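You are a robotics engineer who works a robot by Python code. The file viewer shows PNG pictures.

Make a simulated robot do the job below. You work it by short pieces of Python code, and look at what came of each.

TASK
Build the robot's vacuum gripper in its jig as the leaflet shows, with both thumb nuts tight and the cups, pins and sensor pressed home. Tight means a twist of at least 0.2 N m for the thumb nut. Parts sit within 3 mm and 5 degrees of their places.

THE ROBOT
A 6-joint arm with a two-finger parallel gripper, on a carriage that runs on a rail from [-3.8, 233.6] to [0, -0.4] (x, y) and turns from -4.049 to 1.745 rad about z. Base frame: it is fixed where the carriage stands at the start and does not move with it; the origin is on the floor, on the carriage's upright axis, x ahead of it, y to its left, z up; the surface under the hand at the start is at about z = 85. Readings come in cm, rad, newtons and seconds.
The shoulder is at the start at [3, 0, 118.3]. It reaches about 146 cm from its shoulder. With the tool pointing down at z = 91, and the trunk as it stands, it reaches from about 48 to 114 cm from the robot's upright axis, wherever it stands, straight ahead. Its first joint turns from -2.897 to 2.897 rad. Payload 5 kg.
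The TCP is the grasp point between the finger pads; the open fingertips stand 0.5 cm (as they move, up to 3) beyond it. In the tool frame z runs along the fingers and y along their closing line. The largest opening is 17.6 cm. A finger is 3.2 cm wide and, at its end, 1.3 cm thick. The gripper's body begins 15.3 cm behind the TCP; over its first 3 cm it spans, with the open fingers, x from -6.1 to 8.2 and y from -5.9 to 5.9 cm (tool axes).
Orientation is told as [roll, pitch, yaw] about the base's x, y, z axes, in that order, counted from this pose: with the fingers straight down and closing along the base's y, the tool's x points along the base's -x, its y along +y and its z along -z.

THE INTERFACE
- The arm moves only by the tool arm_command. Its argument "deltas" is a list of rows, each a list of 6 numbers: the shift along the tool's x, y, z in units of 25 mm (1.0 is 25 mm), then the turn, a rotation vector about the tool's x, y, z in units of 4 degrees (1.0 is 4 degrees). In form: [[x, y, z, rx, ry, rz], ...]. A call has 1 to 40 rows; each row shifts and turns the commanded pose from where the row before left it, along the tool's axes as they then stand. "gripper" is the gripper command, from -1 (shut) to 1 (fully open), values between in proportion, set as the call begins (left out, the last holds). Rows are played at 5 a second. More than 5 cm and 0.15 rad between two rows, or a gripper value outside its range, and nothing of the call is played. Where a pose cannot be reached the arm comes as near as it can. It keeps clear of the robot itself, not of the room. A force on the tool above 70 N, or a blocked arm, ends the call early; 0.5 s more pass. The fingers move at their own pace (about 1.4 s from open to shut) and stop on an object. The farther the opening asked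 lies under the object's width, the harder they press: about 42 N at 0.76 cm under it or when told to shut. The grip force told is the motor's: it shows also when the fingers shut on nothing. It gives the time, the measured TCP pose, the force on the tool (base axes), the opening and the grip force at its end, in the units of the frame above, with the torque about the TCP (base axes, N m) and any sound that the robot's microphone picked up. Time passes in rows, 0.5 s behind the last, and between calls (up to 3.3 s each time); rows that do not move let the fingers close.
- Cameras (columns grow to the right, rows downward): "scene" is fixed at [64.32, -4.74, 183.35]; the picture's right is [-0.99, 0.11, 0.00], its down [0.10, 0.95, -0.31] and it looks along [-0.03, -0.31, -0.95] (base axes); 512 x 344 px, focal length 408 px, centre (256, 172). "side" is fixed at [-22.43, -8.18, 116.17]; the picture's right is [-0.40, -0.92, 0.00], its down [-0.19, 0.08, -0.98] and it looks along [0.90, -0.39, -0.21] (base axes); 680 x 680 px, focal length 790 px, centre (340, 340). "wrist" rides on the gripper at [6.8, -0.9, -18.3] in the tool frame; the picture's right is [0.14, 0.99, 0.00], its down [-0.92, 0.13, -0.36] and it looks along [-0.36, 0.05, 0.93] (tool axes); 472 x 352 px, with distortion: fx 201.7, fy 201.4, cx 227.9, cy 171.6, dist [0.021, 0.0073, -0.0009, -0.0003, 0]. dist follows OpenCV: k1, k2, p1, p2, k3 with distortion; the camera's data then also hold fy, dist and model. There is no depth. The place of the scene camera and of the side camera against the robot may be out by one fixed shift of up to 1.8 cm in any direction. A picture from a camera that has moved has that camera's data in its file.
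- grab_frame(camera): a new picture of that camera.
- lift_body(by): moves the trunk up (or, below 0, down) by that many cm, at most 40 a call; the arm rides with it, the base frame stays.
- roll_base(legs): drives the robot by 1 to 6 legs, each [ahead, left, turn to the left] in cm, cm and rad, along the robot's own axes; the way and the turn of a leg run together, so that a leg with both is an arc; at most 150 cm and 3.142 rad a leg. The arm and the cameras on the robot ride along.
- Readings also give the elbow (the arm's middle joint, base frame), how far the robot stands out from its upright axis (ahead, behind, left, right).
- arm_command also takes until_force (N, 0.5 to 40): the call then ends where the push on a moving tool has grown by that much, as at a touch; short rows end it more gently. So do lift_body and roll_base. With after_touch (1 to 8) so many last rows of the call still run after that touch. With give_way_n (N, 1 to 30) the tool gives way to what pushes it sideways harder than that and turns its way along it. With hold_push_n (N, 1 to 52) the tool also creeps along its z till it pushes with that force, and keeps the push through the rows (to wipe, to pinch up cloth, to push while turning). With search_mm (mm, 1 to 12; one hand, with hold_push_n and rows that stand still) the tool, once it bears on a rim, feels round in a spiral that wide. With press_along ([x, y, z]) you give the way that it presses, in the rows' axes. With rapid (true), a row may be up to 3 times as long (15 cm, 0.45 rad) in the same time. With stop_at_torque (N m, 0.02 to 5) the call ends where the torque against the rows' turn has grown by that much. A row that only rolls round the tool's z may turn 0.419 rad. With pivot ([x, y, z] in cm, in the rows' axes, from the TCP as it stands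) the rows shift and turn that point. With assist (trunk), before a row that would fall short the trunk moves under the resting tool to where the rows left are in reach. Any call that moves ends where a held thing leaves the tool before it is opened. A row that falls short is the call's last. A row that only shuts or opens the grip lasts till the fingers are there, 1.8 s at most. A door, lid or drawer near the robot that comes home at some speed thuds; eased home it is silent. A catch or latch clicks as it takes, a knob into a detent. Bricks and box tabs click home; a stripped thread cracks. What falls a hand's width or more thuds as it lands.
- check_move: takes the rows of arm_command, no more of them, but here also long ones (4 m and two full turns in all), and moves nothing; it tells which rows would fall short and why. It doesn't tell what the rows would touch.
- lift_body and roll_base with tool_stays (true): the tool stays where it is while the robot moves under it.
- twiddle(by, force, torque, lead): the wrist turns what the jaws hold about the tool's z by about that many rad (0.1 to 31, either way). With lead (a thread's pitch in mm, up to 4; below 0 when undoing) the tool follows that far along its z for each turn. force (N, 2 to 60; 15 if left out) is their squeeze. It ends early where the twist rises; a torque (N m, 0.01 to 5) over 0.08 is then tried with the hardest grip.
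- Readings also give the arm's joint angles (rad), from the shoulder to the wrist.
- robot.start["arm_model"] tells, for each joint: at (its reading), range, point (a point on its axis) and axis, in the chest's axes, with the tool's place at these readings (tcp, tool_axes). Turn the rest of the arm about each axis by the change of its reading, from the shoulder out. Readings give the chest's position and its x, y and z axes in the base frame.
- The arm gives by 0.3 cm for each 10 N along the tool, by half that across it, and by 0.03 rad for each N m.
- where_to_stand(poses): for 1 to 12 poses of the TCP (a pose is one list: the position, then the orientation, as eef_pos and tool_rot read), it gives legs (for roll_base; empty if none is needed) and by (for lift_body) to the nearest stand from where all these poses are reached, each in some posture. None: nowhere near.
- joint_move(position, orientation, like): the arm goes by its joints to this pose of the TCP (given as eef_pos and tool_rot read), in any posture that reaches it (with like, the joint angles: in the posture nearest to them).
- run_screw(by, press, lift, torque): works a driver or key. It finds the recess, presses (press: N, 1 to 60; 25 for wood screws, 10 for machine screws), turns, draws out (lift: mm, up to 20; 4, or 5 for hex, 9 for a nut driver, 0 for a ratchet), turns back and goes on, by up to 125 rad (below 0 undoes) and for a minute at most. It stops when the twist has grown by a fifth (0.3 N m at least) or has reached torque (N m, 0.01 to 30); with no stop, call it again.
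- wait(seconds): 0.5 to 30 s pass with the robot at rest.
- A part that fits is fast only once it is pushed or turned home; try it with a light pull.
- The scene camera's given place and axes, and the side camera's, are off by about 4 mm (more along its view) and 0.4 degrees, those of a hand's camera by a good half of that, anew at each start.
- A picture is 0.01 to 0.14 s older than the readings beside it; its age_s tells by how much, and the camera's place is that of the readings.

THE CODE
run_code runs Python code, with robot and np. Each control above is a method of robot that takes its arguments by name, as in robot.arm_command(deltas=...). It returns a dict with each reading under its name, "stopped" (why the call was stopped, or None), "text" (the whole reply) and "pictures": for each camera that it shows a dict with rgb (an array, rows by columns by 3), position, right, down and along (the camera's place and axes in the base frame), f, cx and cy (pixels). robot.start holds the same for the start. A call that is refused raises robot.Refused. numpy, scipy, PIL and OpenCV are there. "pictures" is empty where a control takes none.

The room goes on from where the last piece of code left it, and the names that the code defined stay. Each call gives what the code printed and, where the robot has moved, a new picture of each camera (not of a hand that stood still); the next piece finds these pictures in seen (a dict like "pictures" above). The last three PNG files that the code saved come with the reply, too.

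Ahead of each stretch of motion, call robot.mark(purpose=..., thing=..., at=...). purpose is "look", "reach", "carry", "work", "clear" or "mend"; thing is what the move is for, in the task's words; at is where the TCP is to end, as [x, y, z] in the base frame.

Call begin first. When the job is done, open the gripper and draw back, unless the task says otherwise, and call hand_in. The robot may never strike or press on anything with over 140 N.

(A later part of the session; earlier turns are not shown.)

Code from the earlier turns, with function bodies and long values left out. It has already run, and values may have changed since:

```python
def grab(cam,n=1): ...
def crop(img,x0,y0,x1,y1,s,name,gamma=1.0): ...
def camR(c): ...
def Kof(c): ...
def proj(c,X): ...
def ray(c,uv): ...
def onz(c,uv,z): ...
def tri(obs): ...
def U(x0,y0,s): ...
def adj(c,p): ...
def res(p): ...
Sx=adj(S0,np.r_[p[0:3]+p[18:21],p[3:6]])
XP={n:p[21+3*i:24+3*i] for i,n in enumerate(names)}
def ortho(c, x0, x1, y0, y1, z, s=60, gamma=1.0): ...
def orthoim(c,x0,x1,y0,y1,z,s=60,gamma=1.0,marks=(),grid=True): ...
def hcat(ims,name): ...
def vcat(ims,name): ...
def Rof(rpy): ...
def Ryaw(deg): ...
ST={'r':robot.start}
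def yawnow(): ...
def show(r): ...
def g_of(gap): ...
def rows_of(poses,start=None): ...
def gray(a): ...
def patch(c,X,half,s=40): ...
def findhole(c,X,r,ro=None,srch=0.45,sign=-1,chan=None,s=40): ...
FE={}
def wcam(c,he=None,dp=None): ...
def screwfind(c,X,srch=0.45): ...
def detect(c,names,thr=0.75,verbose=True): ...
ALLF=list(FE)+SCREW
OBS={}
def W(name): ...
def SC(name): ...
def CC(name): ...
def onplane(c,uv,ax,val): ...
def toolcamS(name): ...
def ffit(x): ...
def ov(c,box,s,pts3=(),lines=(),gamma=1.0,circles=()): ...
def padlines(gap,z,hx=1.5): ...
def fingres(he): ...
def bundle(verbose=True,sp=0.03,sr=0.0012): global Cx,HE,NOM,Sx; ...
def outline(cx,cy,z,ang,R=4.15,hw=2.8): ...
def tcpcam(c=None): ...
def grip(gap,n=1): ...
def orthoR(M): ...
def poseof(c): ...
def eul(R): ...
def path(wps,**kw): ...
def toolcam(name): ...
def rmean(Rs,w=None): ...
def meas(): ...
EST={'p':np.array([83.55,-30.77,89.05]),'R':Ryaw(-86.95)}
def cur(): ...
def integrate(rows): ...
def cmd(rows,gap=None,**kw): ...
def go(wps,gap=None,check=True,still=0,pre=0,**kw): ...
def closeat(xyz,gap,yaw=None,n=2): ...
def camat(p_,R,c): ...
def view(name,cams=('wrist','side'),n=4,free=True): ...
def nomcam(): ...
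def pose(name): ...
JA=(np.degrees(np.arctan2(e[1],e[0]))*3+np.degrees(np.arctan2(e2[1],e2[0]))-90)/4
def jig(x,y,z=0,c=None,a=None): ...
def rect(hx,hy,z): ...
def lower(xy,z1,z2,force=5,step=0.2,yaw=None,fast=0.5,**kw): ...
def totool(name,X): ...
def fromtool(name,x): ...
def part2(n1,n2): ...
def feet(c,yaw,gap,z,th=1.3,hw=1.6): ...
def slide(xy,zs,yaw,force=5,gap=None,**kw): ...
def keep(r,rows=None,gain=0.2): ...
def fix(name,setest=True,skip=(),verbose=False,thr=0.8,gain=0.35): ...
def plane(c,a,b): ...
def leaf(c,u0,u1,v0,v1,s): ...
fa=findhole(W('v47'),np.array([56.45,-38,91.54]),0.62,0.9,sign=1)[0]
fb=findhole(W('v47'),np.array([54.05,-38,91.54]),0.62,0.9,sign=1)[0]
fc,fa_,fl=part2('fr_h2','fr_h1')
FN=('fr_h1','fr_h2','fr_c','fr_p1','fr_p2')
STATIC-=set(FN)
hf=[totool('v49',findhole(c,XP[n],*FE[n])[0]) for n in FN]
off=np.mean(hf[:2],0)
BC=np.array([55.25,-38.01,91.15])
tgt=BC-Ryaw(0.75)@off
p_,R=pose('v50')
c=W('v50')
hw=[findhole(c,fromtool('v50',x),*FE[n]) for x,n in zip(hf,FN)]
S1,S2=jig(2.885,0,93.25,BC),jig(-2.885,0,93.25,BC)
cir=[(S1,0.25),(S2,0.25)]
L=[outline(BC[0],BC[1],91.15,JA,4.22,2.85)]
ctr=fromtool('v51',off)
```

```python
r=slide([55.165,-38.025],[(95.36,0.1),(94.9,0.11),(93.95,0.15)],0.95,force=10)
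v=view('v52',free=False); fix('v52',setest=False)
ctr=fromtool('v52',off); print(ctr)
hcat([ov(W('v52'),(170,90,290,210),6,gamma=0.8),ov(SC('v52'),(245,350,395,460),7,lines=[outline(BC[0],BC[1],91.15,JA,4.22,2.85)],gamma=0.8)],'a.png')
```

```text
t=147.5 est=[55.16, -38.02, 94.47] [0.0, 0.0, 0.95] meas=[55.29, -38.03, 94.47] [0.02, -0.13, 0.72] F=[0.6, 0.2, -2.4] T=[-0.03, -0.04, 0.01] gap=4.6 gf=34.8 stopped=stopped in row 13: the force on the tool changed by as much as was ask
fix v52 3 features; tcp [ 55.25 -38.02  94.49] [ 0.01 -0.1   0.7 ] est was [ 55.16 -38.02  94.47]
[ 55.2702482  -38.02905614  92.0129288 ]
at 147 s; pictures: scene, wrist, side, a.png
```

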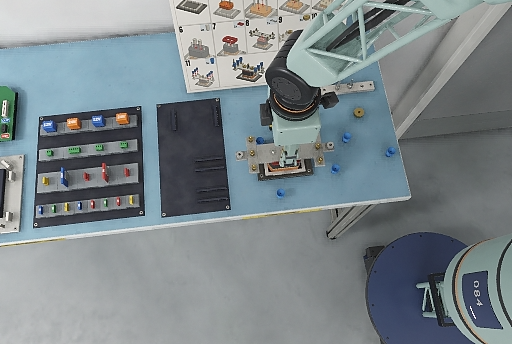

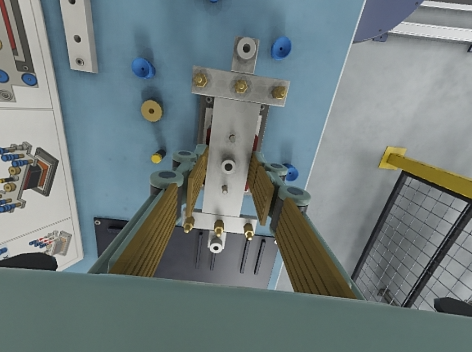

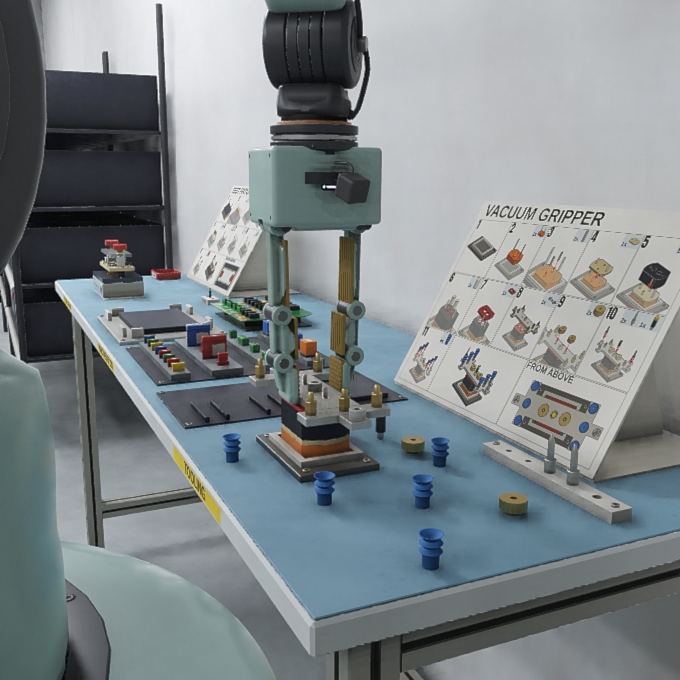

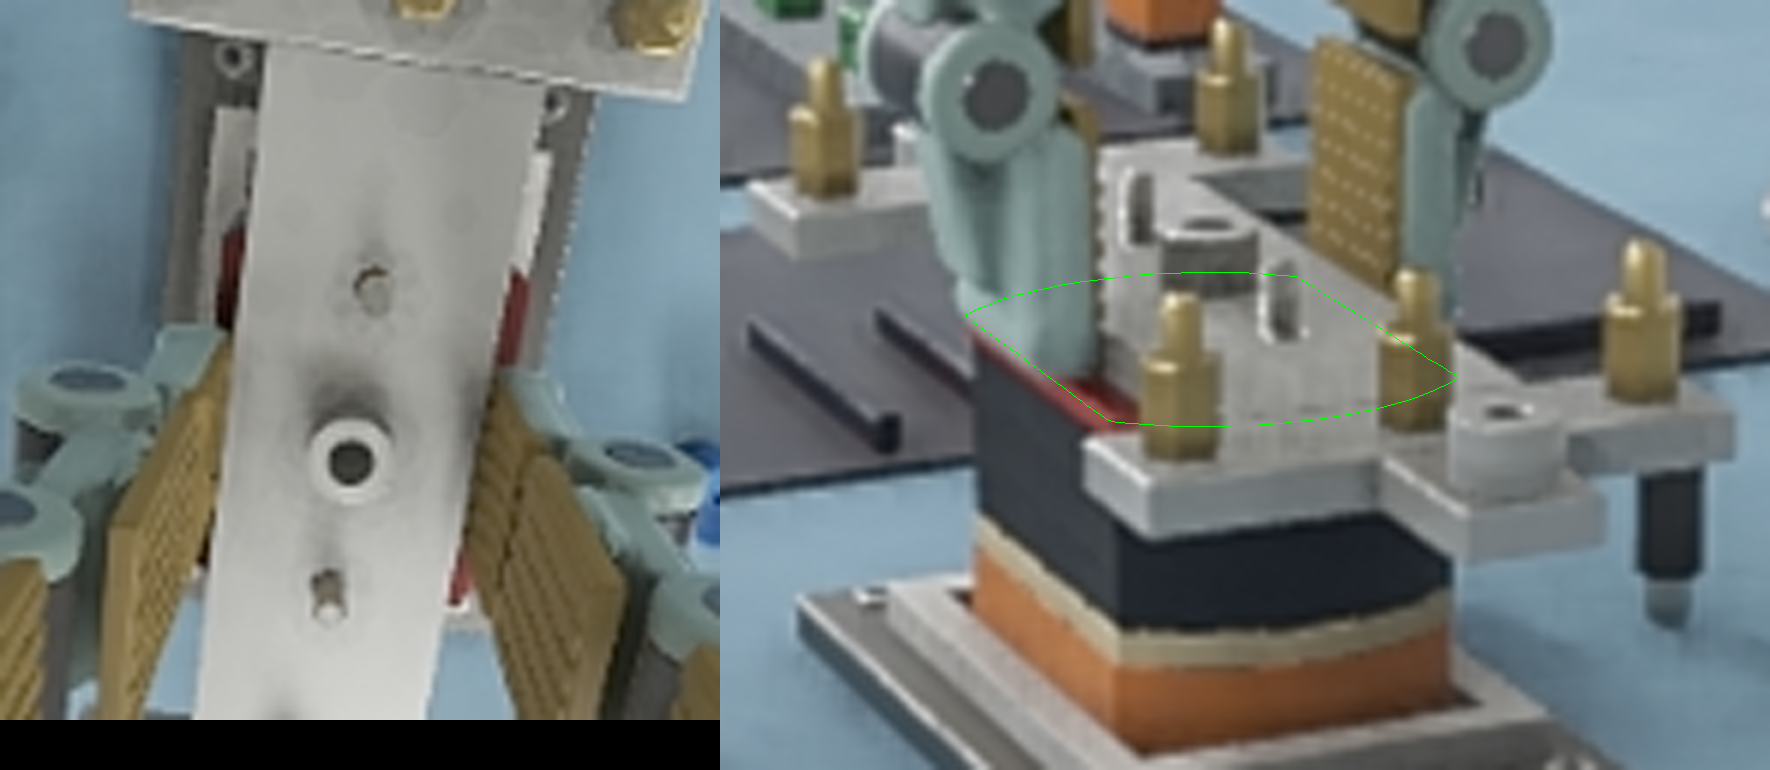

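```python
EST['p']=(pose('v52')[0]+EST['p'])/2
p_,R=cur()
robot.mark(purpose='clear',thing='grey frame',at=[p_[0],p_[1],98.3])
r=go([(p_[0],p_[1],98.3,0.8)],gap=5.4,pre=1,v=14)
v=view('v53',('wrist','side','scene')); fix('v53')
ov(W('v53'),(150,40,310,250),6).save('a.png')
ov(SC('v53'),(240,345,400,460),9,lines=[outline(BC[0],BC[1],91.15,JA,4.22,2.85)],gamma=0.8).save('b.png')
hcat([ov(Sx,(490,485,540,525),16),ov(Sx,(395,428,435,462),18)],'c.png')
```

```text
t=149.5 est=[55.23, -38.04, 98.29] [0.01, -0.03, 0.79] meas=[55.33, -38.12, 98.27] [0.06, -0.14, 0.75] F=[0.2, -0.5, -0.9] T=[0.02, -0.01, -0.04] gap=5.35 gf=0.0 stopped=None
fix v53 5 features; tcp [ 55.31 -38.11  98.29] [ 0.03 -0.11  0.73] est was [ 55.23 -38.04  98.29]
at 150 s; pictures: scene, wrist, side, a.png, b.png, c.png
```

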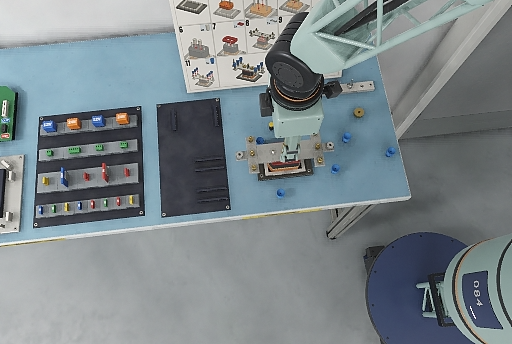

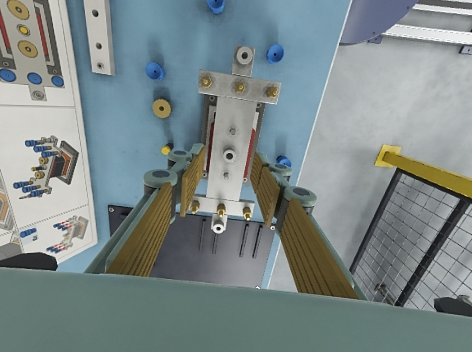

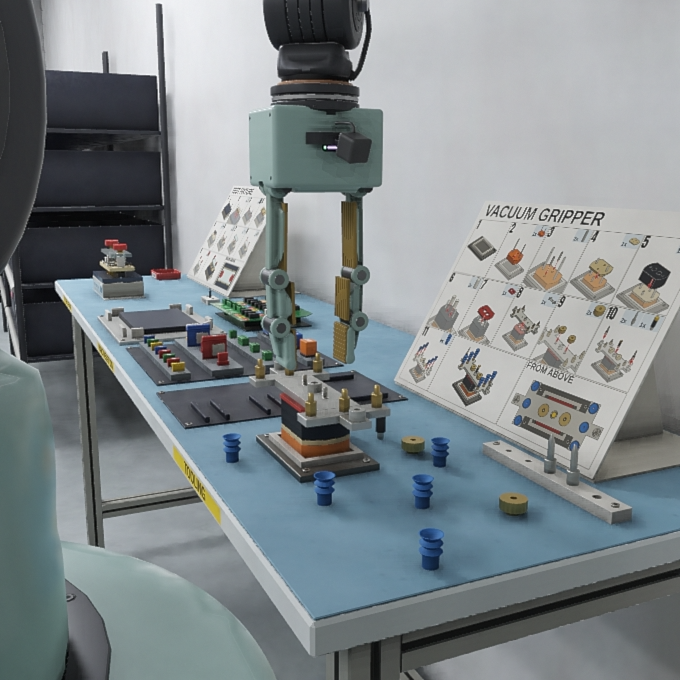

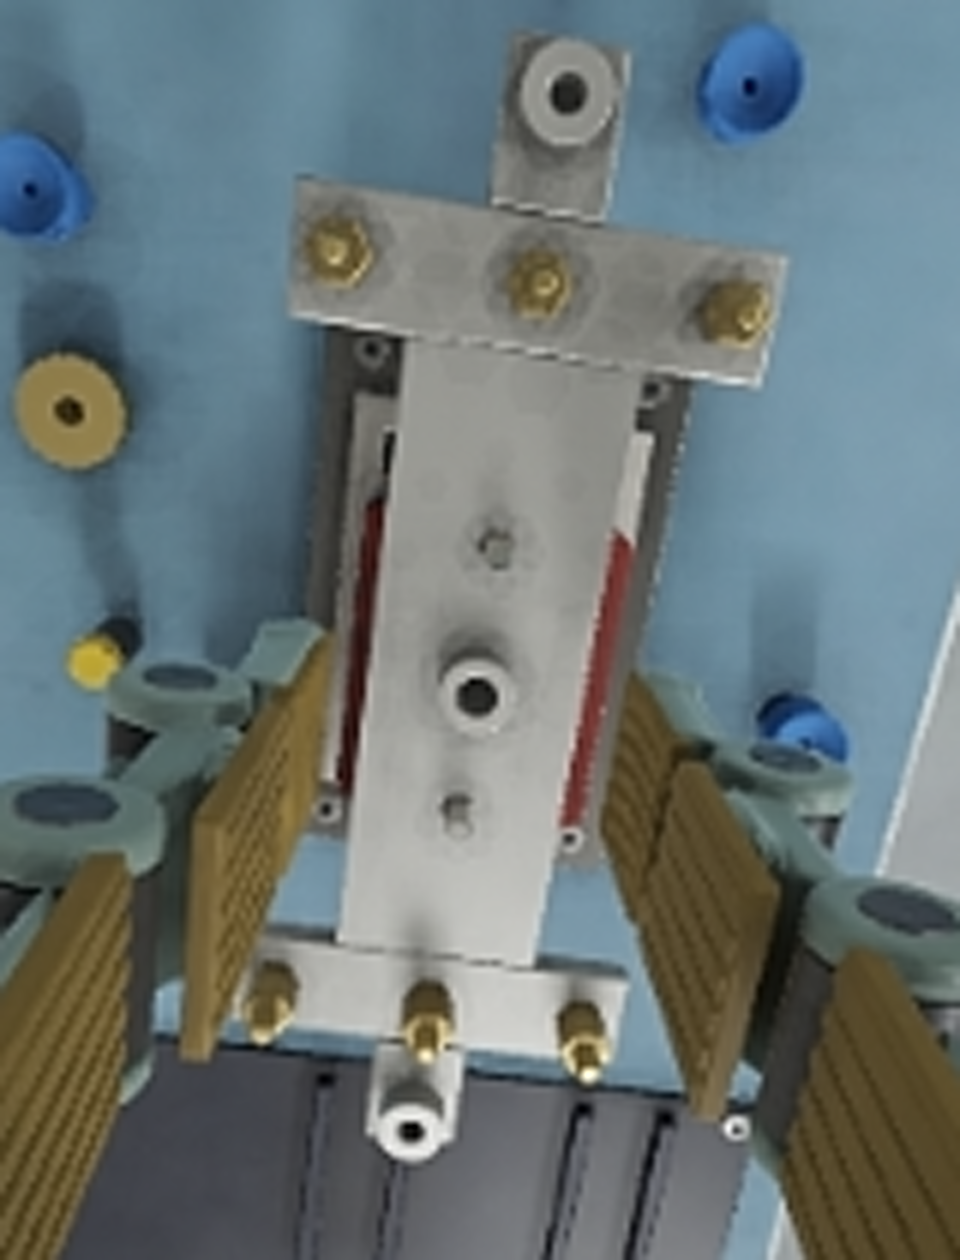

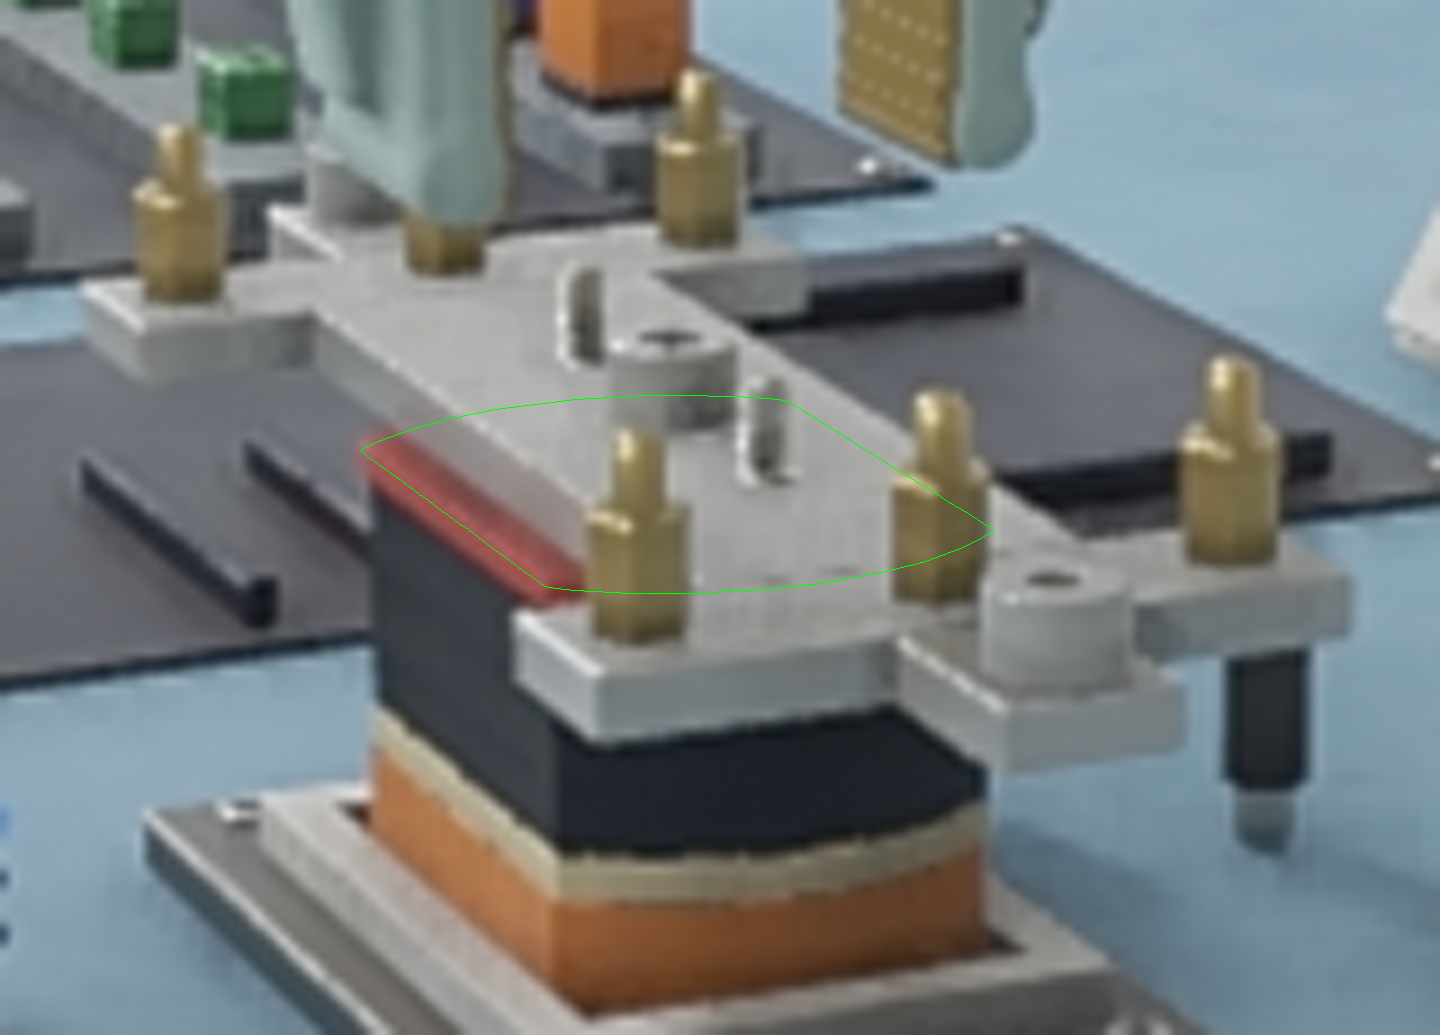

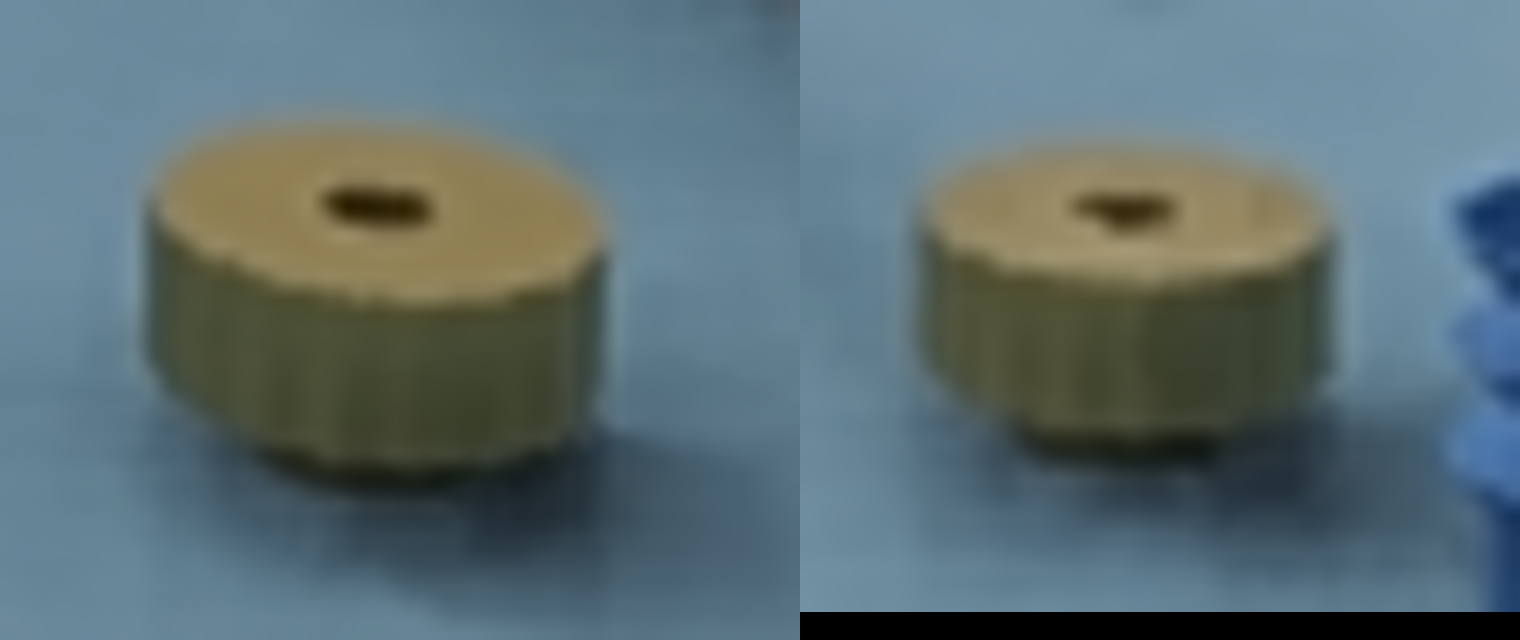

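```python
uw=U(150,40,6); us=U(240,345,9)
M={'g_p2':((567,93),(1053,579)),'g_c':((477,696),(673,338)),'g_p1':((411,1131),None),
'n1':((330,249),(1234,358)),'n2':((543,285),(942,394)),'n3':((752,322),(638,430)),'n4':((262,1035),(698,72)),'n6':((588,1075),(178,125)),'st2':((497,554),(765,378)),'st1':((457,827),(581,264))}
for n,(a,b) in M.items():
    if b is None: continue
    X,e=tri([(W('v53'),uw(*a)),(SC('v53'),us(*b))]); XP[n]=X; print(n,X.round(2),e)
zb=(XP['g_p2'][2]+XP['g_c'][2])/2
XP['g_p1']=onz(W('v53'),uw(411,1131),zb)[0]
for n in('g_p1','g_p2','g_c'):
    FE[n]=(0.33,0.6); Y,q,s_=findhole(W('v53'),XP[n],*FE[n]); print(n,Y.round(3),round(s_,2)); XP[n]=Y
GC,GA,GL=part2('g_p2','g_p1'); print(GC,GA,GL)
def fr(u_,v_,z): return jig(u_,v_,z,GC,GA)
def tofr(X):
    a=np.radians(GA); d=np.asarray(X)[:2]-GC[:2]; return np.array([d[0]*np.cos(a)+d[1]*np.sin(a),-d[0]*np.sin(a)+d[1]*np.cos(a),X[2]])
for n in M: print(n,tofr(XP[n]).round(2))
print(XP['nut1'],XP['nut2'])
print('frame top at stud foot',onplane(SC('v53'),us(767,478),0,XP['st2'][0]).round(2))
```

```text
g_p2 [ 44.52 -38.12  93.05] [array([-0.01, -0.  ]), array([ 0.01, -0.01])]
g_c [ 55.26 -38.01  93.05] [array([-0.18, -0.13]), array([-0.23, -0.05])]
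n1 [ 47.55 -41.71  94.34] [array([-0.19, -0.13]), array([-0.2 ,  0.02])]
n2 [ 47.54 -38.11  94.32] [array([-0.36, -0.26]), array([-0.43, -0.02])]
n3 [ 47.57 -34.49  94.31] [array([-0.59, -0.42]), array([-0.73, -0.14])]
n4 [ 63.04 -41.47  94.36] [array([-0.22, -0.15]), array([-0.26, -0.05])]
n6 [ 63.03 -34.34  94.3 ] [array([-0.05, -0.04]), array([-0.04, -0.03])]
st2 [ 52.34 -38.05  93.28] [array([0.1 , 0.07]), array([0.15, 0.01])]
st1 [ 58.1  -37.96  93.28] [array([0.08, 0.05]), array([0.12, 0.02])]
g_p1 [ 66.041 -37.882  93.046] 0.95
g_p2 [ 44.534 -38.096  93.047] 0.96
g_c [ 55.267 -37.98   93.045] 0.82
[ 55.28745404 -37.9888637   93.04644956] 0.5715536704075943 21.507597214865804
g_p2 [-10.75  -0.    93.05]
g_c [-2.000e-02  1.000e-02  9.305e+01]
g_p1 [10.75 -0.   93.05]
n1 [-7.77 -3.65 94.34]
n2 [-7.750e+00 -4.000e-02  9.432e+01]
n3 [-7.69  3.57 94.31]
n4 [ 7.72 -3.55 94.36]
n6 [ 7.78  3.57 94.3 ]
st2 [-2.950e+00 -3.000e-02  9.328e+01]
st1 [ 2.81 -0.   93.28]
[ 51.77574017 -48.36323395  86.25973856] [ 34.01929847 -49.06373883  86.27445542]
frame top at stud foot [ 52.34 -38.06  92.07]
at 150 s; pictures: none, as the robot has not moved
```

```python
def frame_outline(z):
    q=[(6.6,2.3),(6.6,4.6),(8.92,4.6),(8.92,1.15),(11.75,1.15)]
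    q=q+[(a,-b) for a,b in q[::-1]]; q=q+[(-a,b) for a,b in q[::-1]]; q.append(q[0])
    return [fr(a,b,z) for a,b in q]
L=[frame_outline(92.05),frame_outline(91.36),outline(BC[0],BC[1],91.15,JA,4.22,2.85)]
vcat([ov(SC('v53'),(245,372,335,432),16,gamma=0.8),ov(SC('v53'),(245,372,335,432),16,lines=L,gamma=0.8)],'a.png')
c=CC('v53'); hcat([ov(c,(235,135,340,185),9),],'b.png')
```

```text
at 150 s; pictures: a.png, b.png
```

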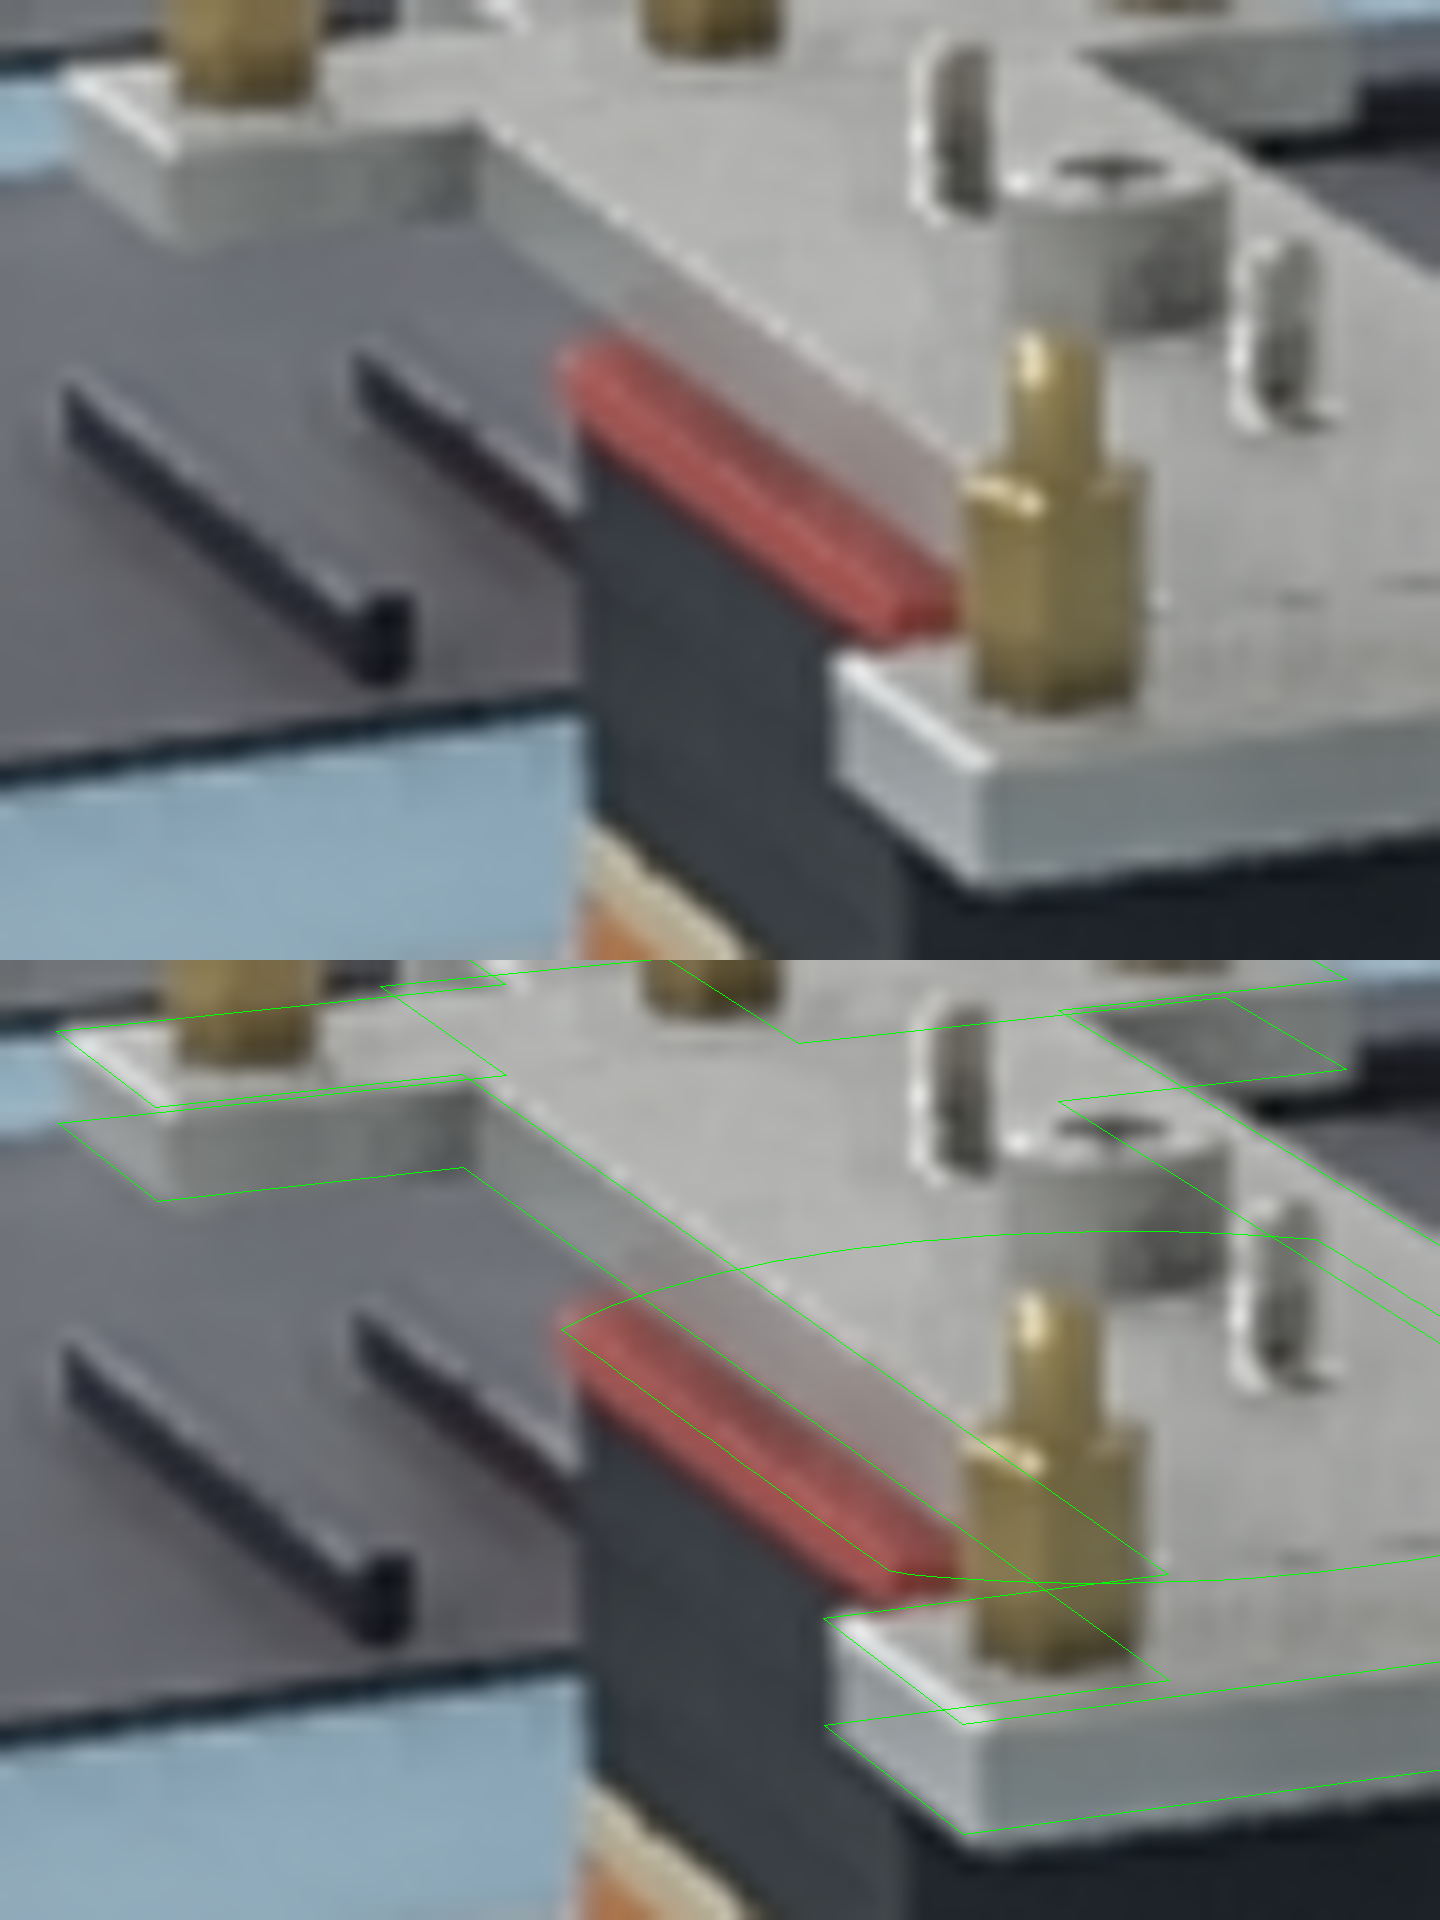

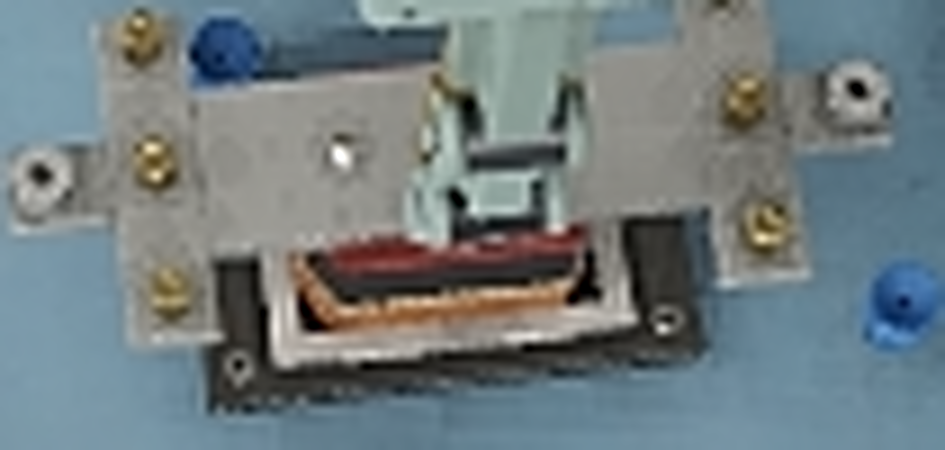

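```python
for n in('g_p1','g_p2','g_c'):
    OBS['v53'][n]=proj(W('v53'),XP[n])[0]
GC0=GC.copy()
N1=XP['nut1']
robot.mark(purpose='reach',thing='first thumb nut',at=[N1[0],N1[1],88.75])
r=go([(N1[0],N1[1]-0.3,98.3,0.8),(N1[0],N1[1],90.3,0.8)],gap=3.3,v=15,blend=2.5)
v=view('v54'); fix('v54')
p_,R=pose('v54'); print(XP['nut1'],findhole(W('v54'),XP['nut1'],0.29,0.6))
L=feet(p_,eul(R)[2],3.3,86.26)
hcat([ov(W('v54'),(170,110,290,210),7,lines=L,circles=[(XP['nut1'],1.27)]),ov(SC('v54'),(365,385,465,470),8,circles=[(XP['nut1'],1.27)])],'a.png')
```

```text
t=152.0 est=[51.77, -48.35, 90.3] [0.02, -0.03, 0.79] meas=[51.74, -48.32, 90.3] [0.12, -0.15, 0.74] F=[0.3, 0.2, 0.4] T=[0.0, -0.02, 0.02] gap=3.29 gf=0.1 stopped=None
fix v54 4 features; tcp [ 51.79 -48.3   90.32] [ 0.09 -0.12  0.77] est was [ 51.77 -48.35  90.3 ]
[ 51.77440933 -48.36450633  86.25636765] (array([ 51.75494379, -48.36813852,  86.25636765]), array([227.53493918, 158.26107833]), 0.9135150909423828)
at 152 s; pictures: scene, wrist, side, a.png
```

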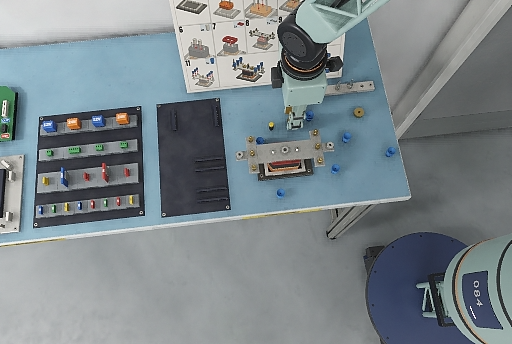

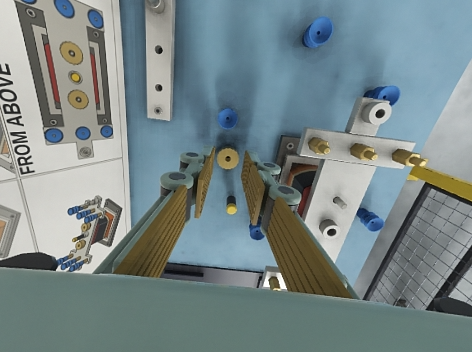

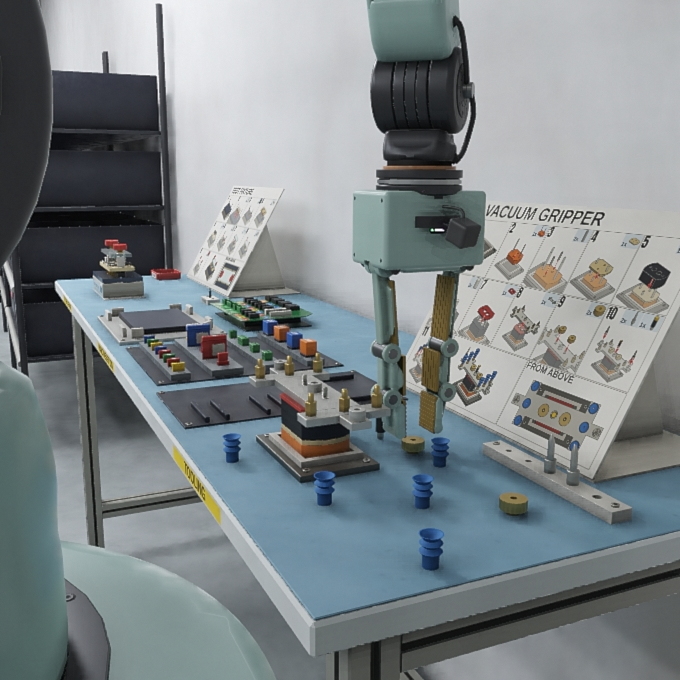

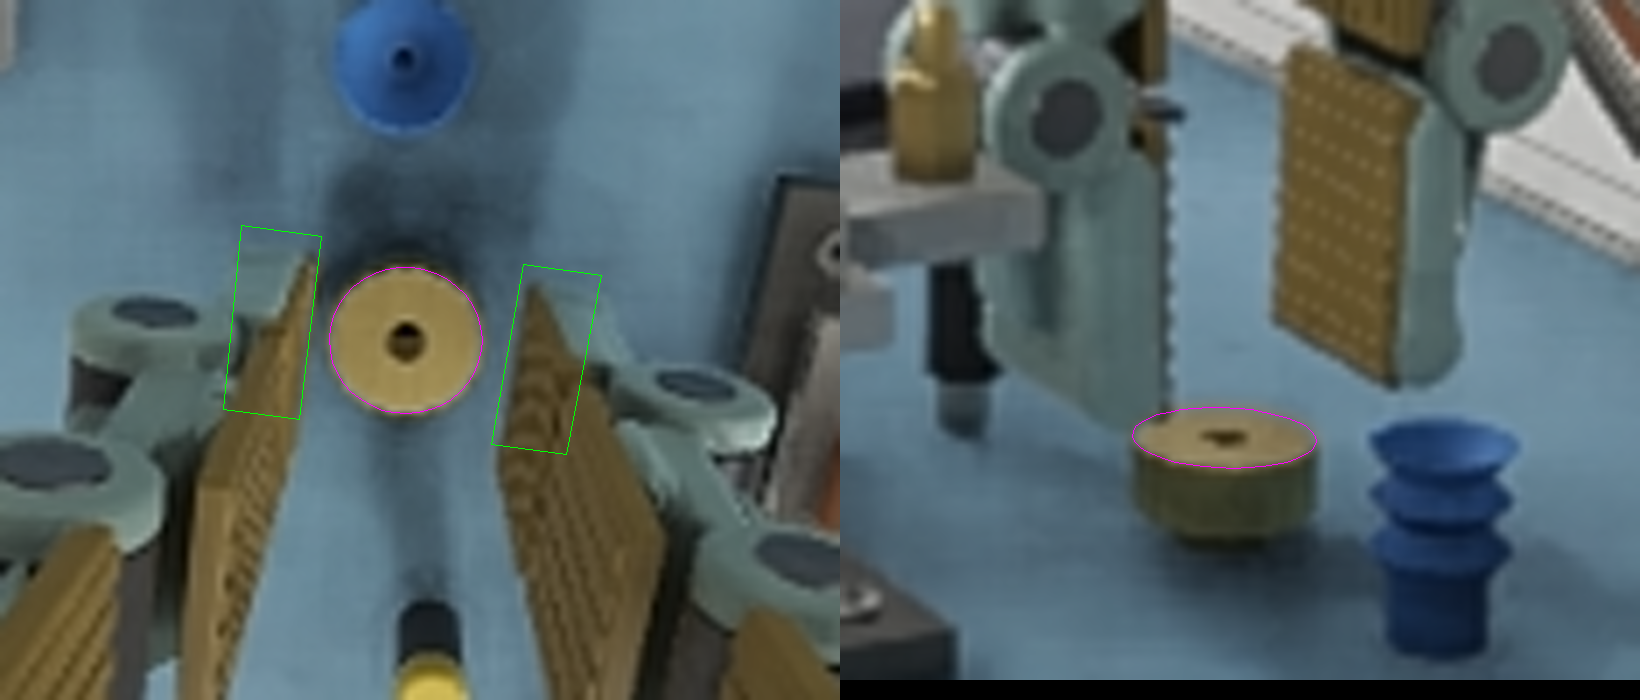

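```python
N1=findhole(W('v54'),XP['nut1'],1.27,1.6,sign=1,chan=lambda A:A[...,0]-A[...,2])[0]; print(N1)
r=go([(N1[0],N1[1],88.77,0.8)],v=6)
r=closeat([N1[0],N1[1],None],1.85,n=2)
STATIC.discard('nut1')
for n in('g_p1','g_p2','g_c'):
    if n not in ALLF: ALLF.append(n)
v=view('v55'); fix('v55')
Y=findhole(W('v55'),N1,1.27,1.45,sign=1,chan=lambda A:A[...,0]-A[...,2],srch=0.3); Yh=findhole(W('v55'),N1,0.29,0.6)
print('nut in tool',None if Y[0] is None else totool('v55',Y[0]),Y[2],totool('v55',Yh[0]))
nt=totool('v55',Yh[0])
assert 2.1<ST['r']['finger_gap']<2.8
S1=fr(2.83,0,93.28); p_,R=cur(); tgt=S1-Ryaw(100)@nt; print(S1,tgt)
robot.mark(purpose='carry',thing='first thumb nut onto the far stud',at=[tgt[0],tgt[1],97.1])
r=go([(p_[0],p_[1]-0.2,99.6,25),(tgt[0],tgt[1],99.6,92),(tgt[0],tgt[1],97.8,100)],v=14,blend=2.5,w=38)
v=view('v56'); fix('v56')
ctr=fromtool('v56',nt); print('nut top centre',ctr)
for n in('g_p1','g_p2','g_c'):
    Y=findhole(W('v56'),XP[n],*FE[n]); print(n,None if Y[0] is None else (Y[0]-XP[n]).round(2),round(Y[2],2))
cir=[(S1,0.25),(ctr,1.27),(ctr,0.28),(ctr-[0,0,1.47],0.75)]
hcat([ov(W('v56'),(170,110,290,210),7,circles=cir),ov(SC('v56'),(265,345,355,420),10,circles=cir)],'a.png')
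```

```text
[ 51.75851985 -48.37550902  86.25636765]
t=153.0 est=[51.77, -48.39, 88.79] [0.02, -0.03, 0.79] meas=[51.82, -48.43, 88.87] [0.11, -0.15, 0.73] F=[0.6, -0.2, -0.4] T=[0.0, -0.03, -0.03] gap=3.29 gf=0.1 stopped=None
t=154.2 est=[51.78, -48.38, 88.79] [0.03, -0.05, 0.78] meas=[51.86, -48.38, 88.8] [0.05, -0.11, 0.77] F=[-0.6, -0.7, 0.2] T=[0.0, 0.02, -0.01] gap=2.5 gf=32.3 stopped=None
     {'mean force': [0.01, 0.63, 0.13]}
fix v55 3 features; tcp [ 51.82 -48.37  88.84] [ 0.05 -0.09  0.76] est was [ 51.78 -48.38  88.79]
nut in tool [ 0.06620526 -0.05952872  2.58720981] 0.7914829254150391 [ 0.05508578 -0.01770555  2.58726357]
[ 58.11731323 -37.96063352  93.28      ] [ 58.09031112 -37.90945915  95.86726357]
t=158.1 est=[58.1, -37.88, 97.82] [-0.0, -0.0, 99.95] meas=[58.12, -37.76, 97.91] [-0.02, -0.02, 99.75] F=[-0.5, 0.5, 0.6] T=[0.06, 0.02, 0.01] gap=2.5 gf=32.1 stopped=None
fix v56 6 features; tcp [ 58.1  -37.84  97.76] [-1.00e-02  2.00e-02  9.98e+01] est was [ 58.1  -37.88  97.82]
nut top centre [ 58.1260662  -37.89579251  95.17578096]
g_p1 [ 0.02 -0.01  0.  ] 0.98
g_p2 [-0.01 -0.01  0.  ] 0.95
g_c [0.03 0.05 0.  ] 0.49
at 158 s; pictures: scene, wrist, side, a.png
```

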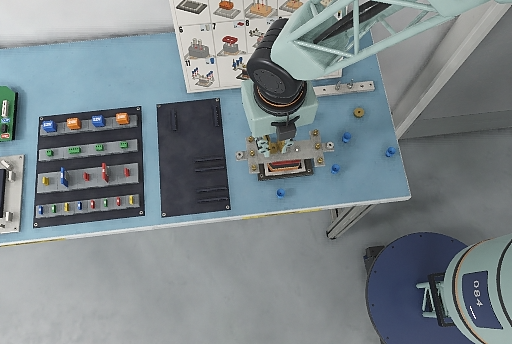

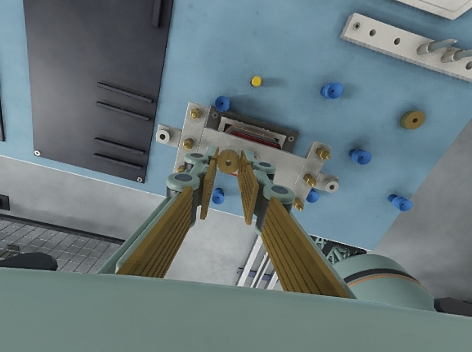

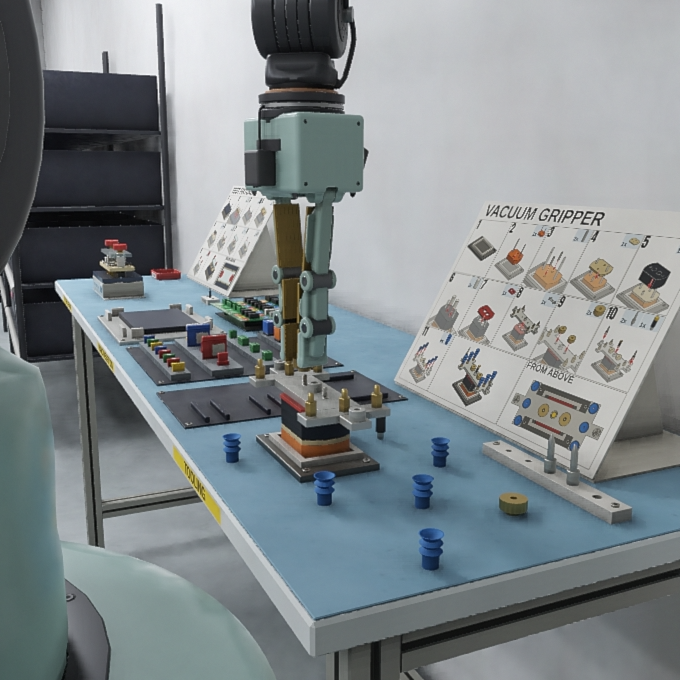

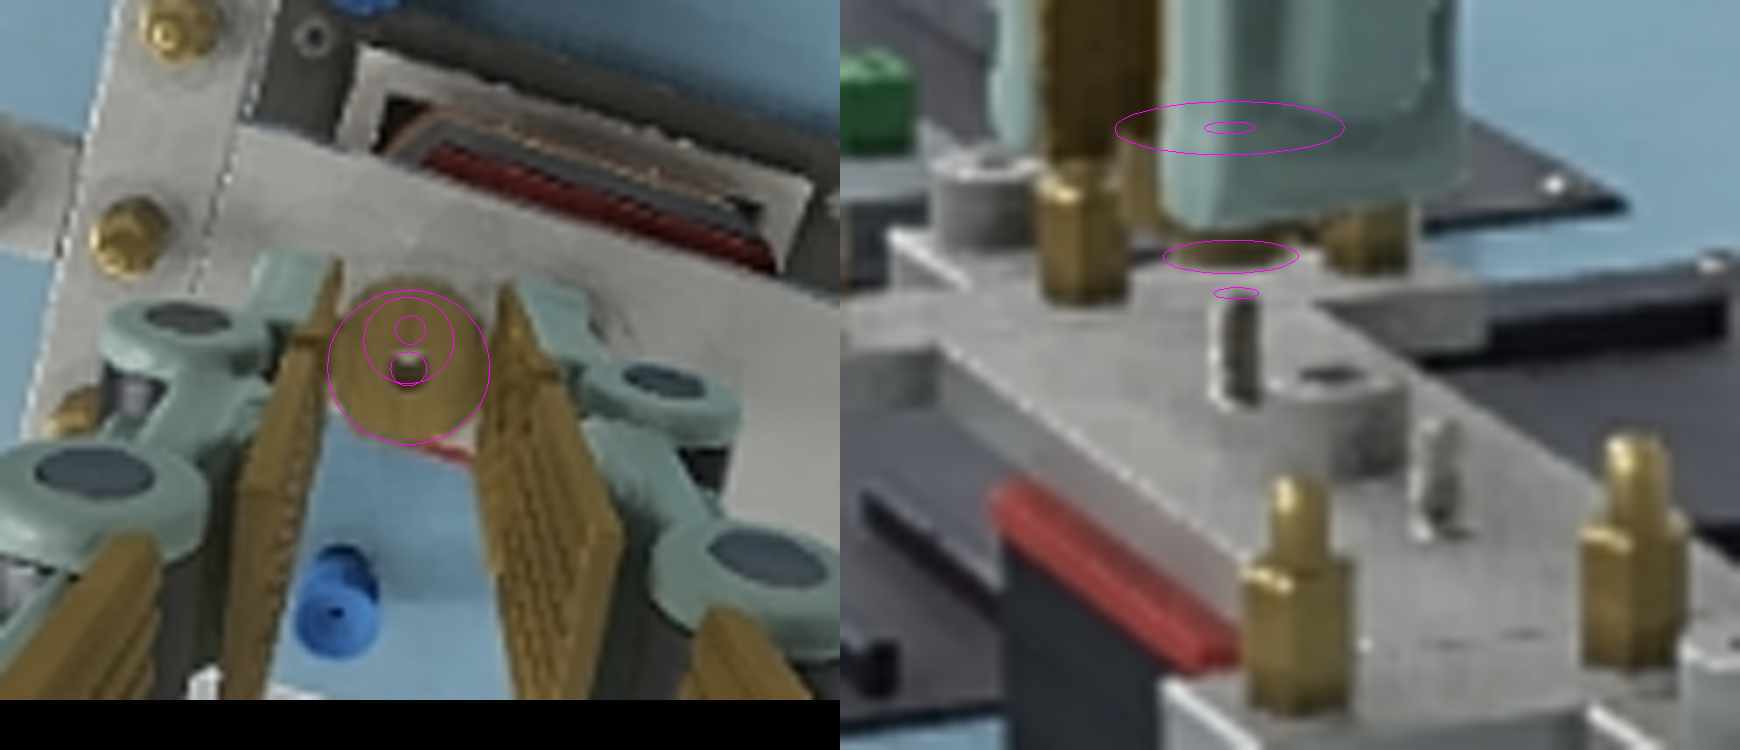

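```python
r=slide([58.10,-37.91],[(97.55,0.13),(96.3,0.11)],100,force=5)
v=view('v57',free=False); fix('v57',setest=False)
ctr=fromtool('v57',nt); print('nut top centre',ctr,'bottom',ctr[2]-1.47)
cir=[(S1,0.25),(ctr,1.27),(ctr,0.28),(ctr-[0,0,1.47],0.75)]
hcat([ov(W('v57'),(200,135,260,195),12,circles=cir[1:3]),ov(SC('v57'),(265,345,355,420),10,circles=cir)],'a.png')
```

```text
t=161.0 est=[58.1, -37.91, 96.3] [0.0, 0.0, 100.0] meas=[58.15, -37.72, 96.51] [-0.04, 0.0, 100.21] F=[1.0, -0.2, 3.4] T=[0.0, 0.07, -0.01] gap=2.5 gf=32.2 stopped=None
fix v57 6 features; tcp [ 58.11 -37.82  96.51] [2.0000e-02 6.0000e-02 1.0023e+02] est was [ 58.1  -37.91  96.3 ]
nut top centre [ 58.1407252  -37.87317632  93.92279627] bottom 92.45279626999098
at 161 s; pictures: scene, wrist, side, a.png
```

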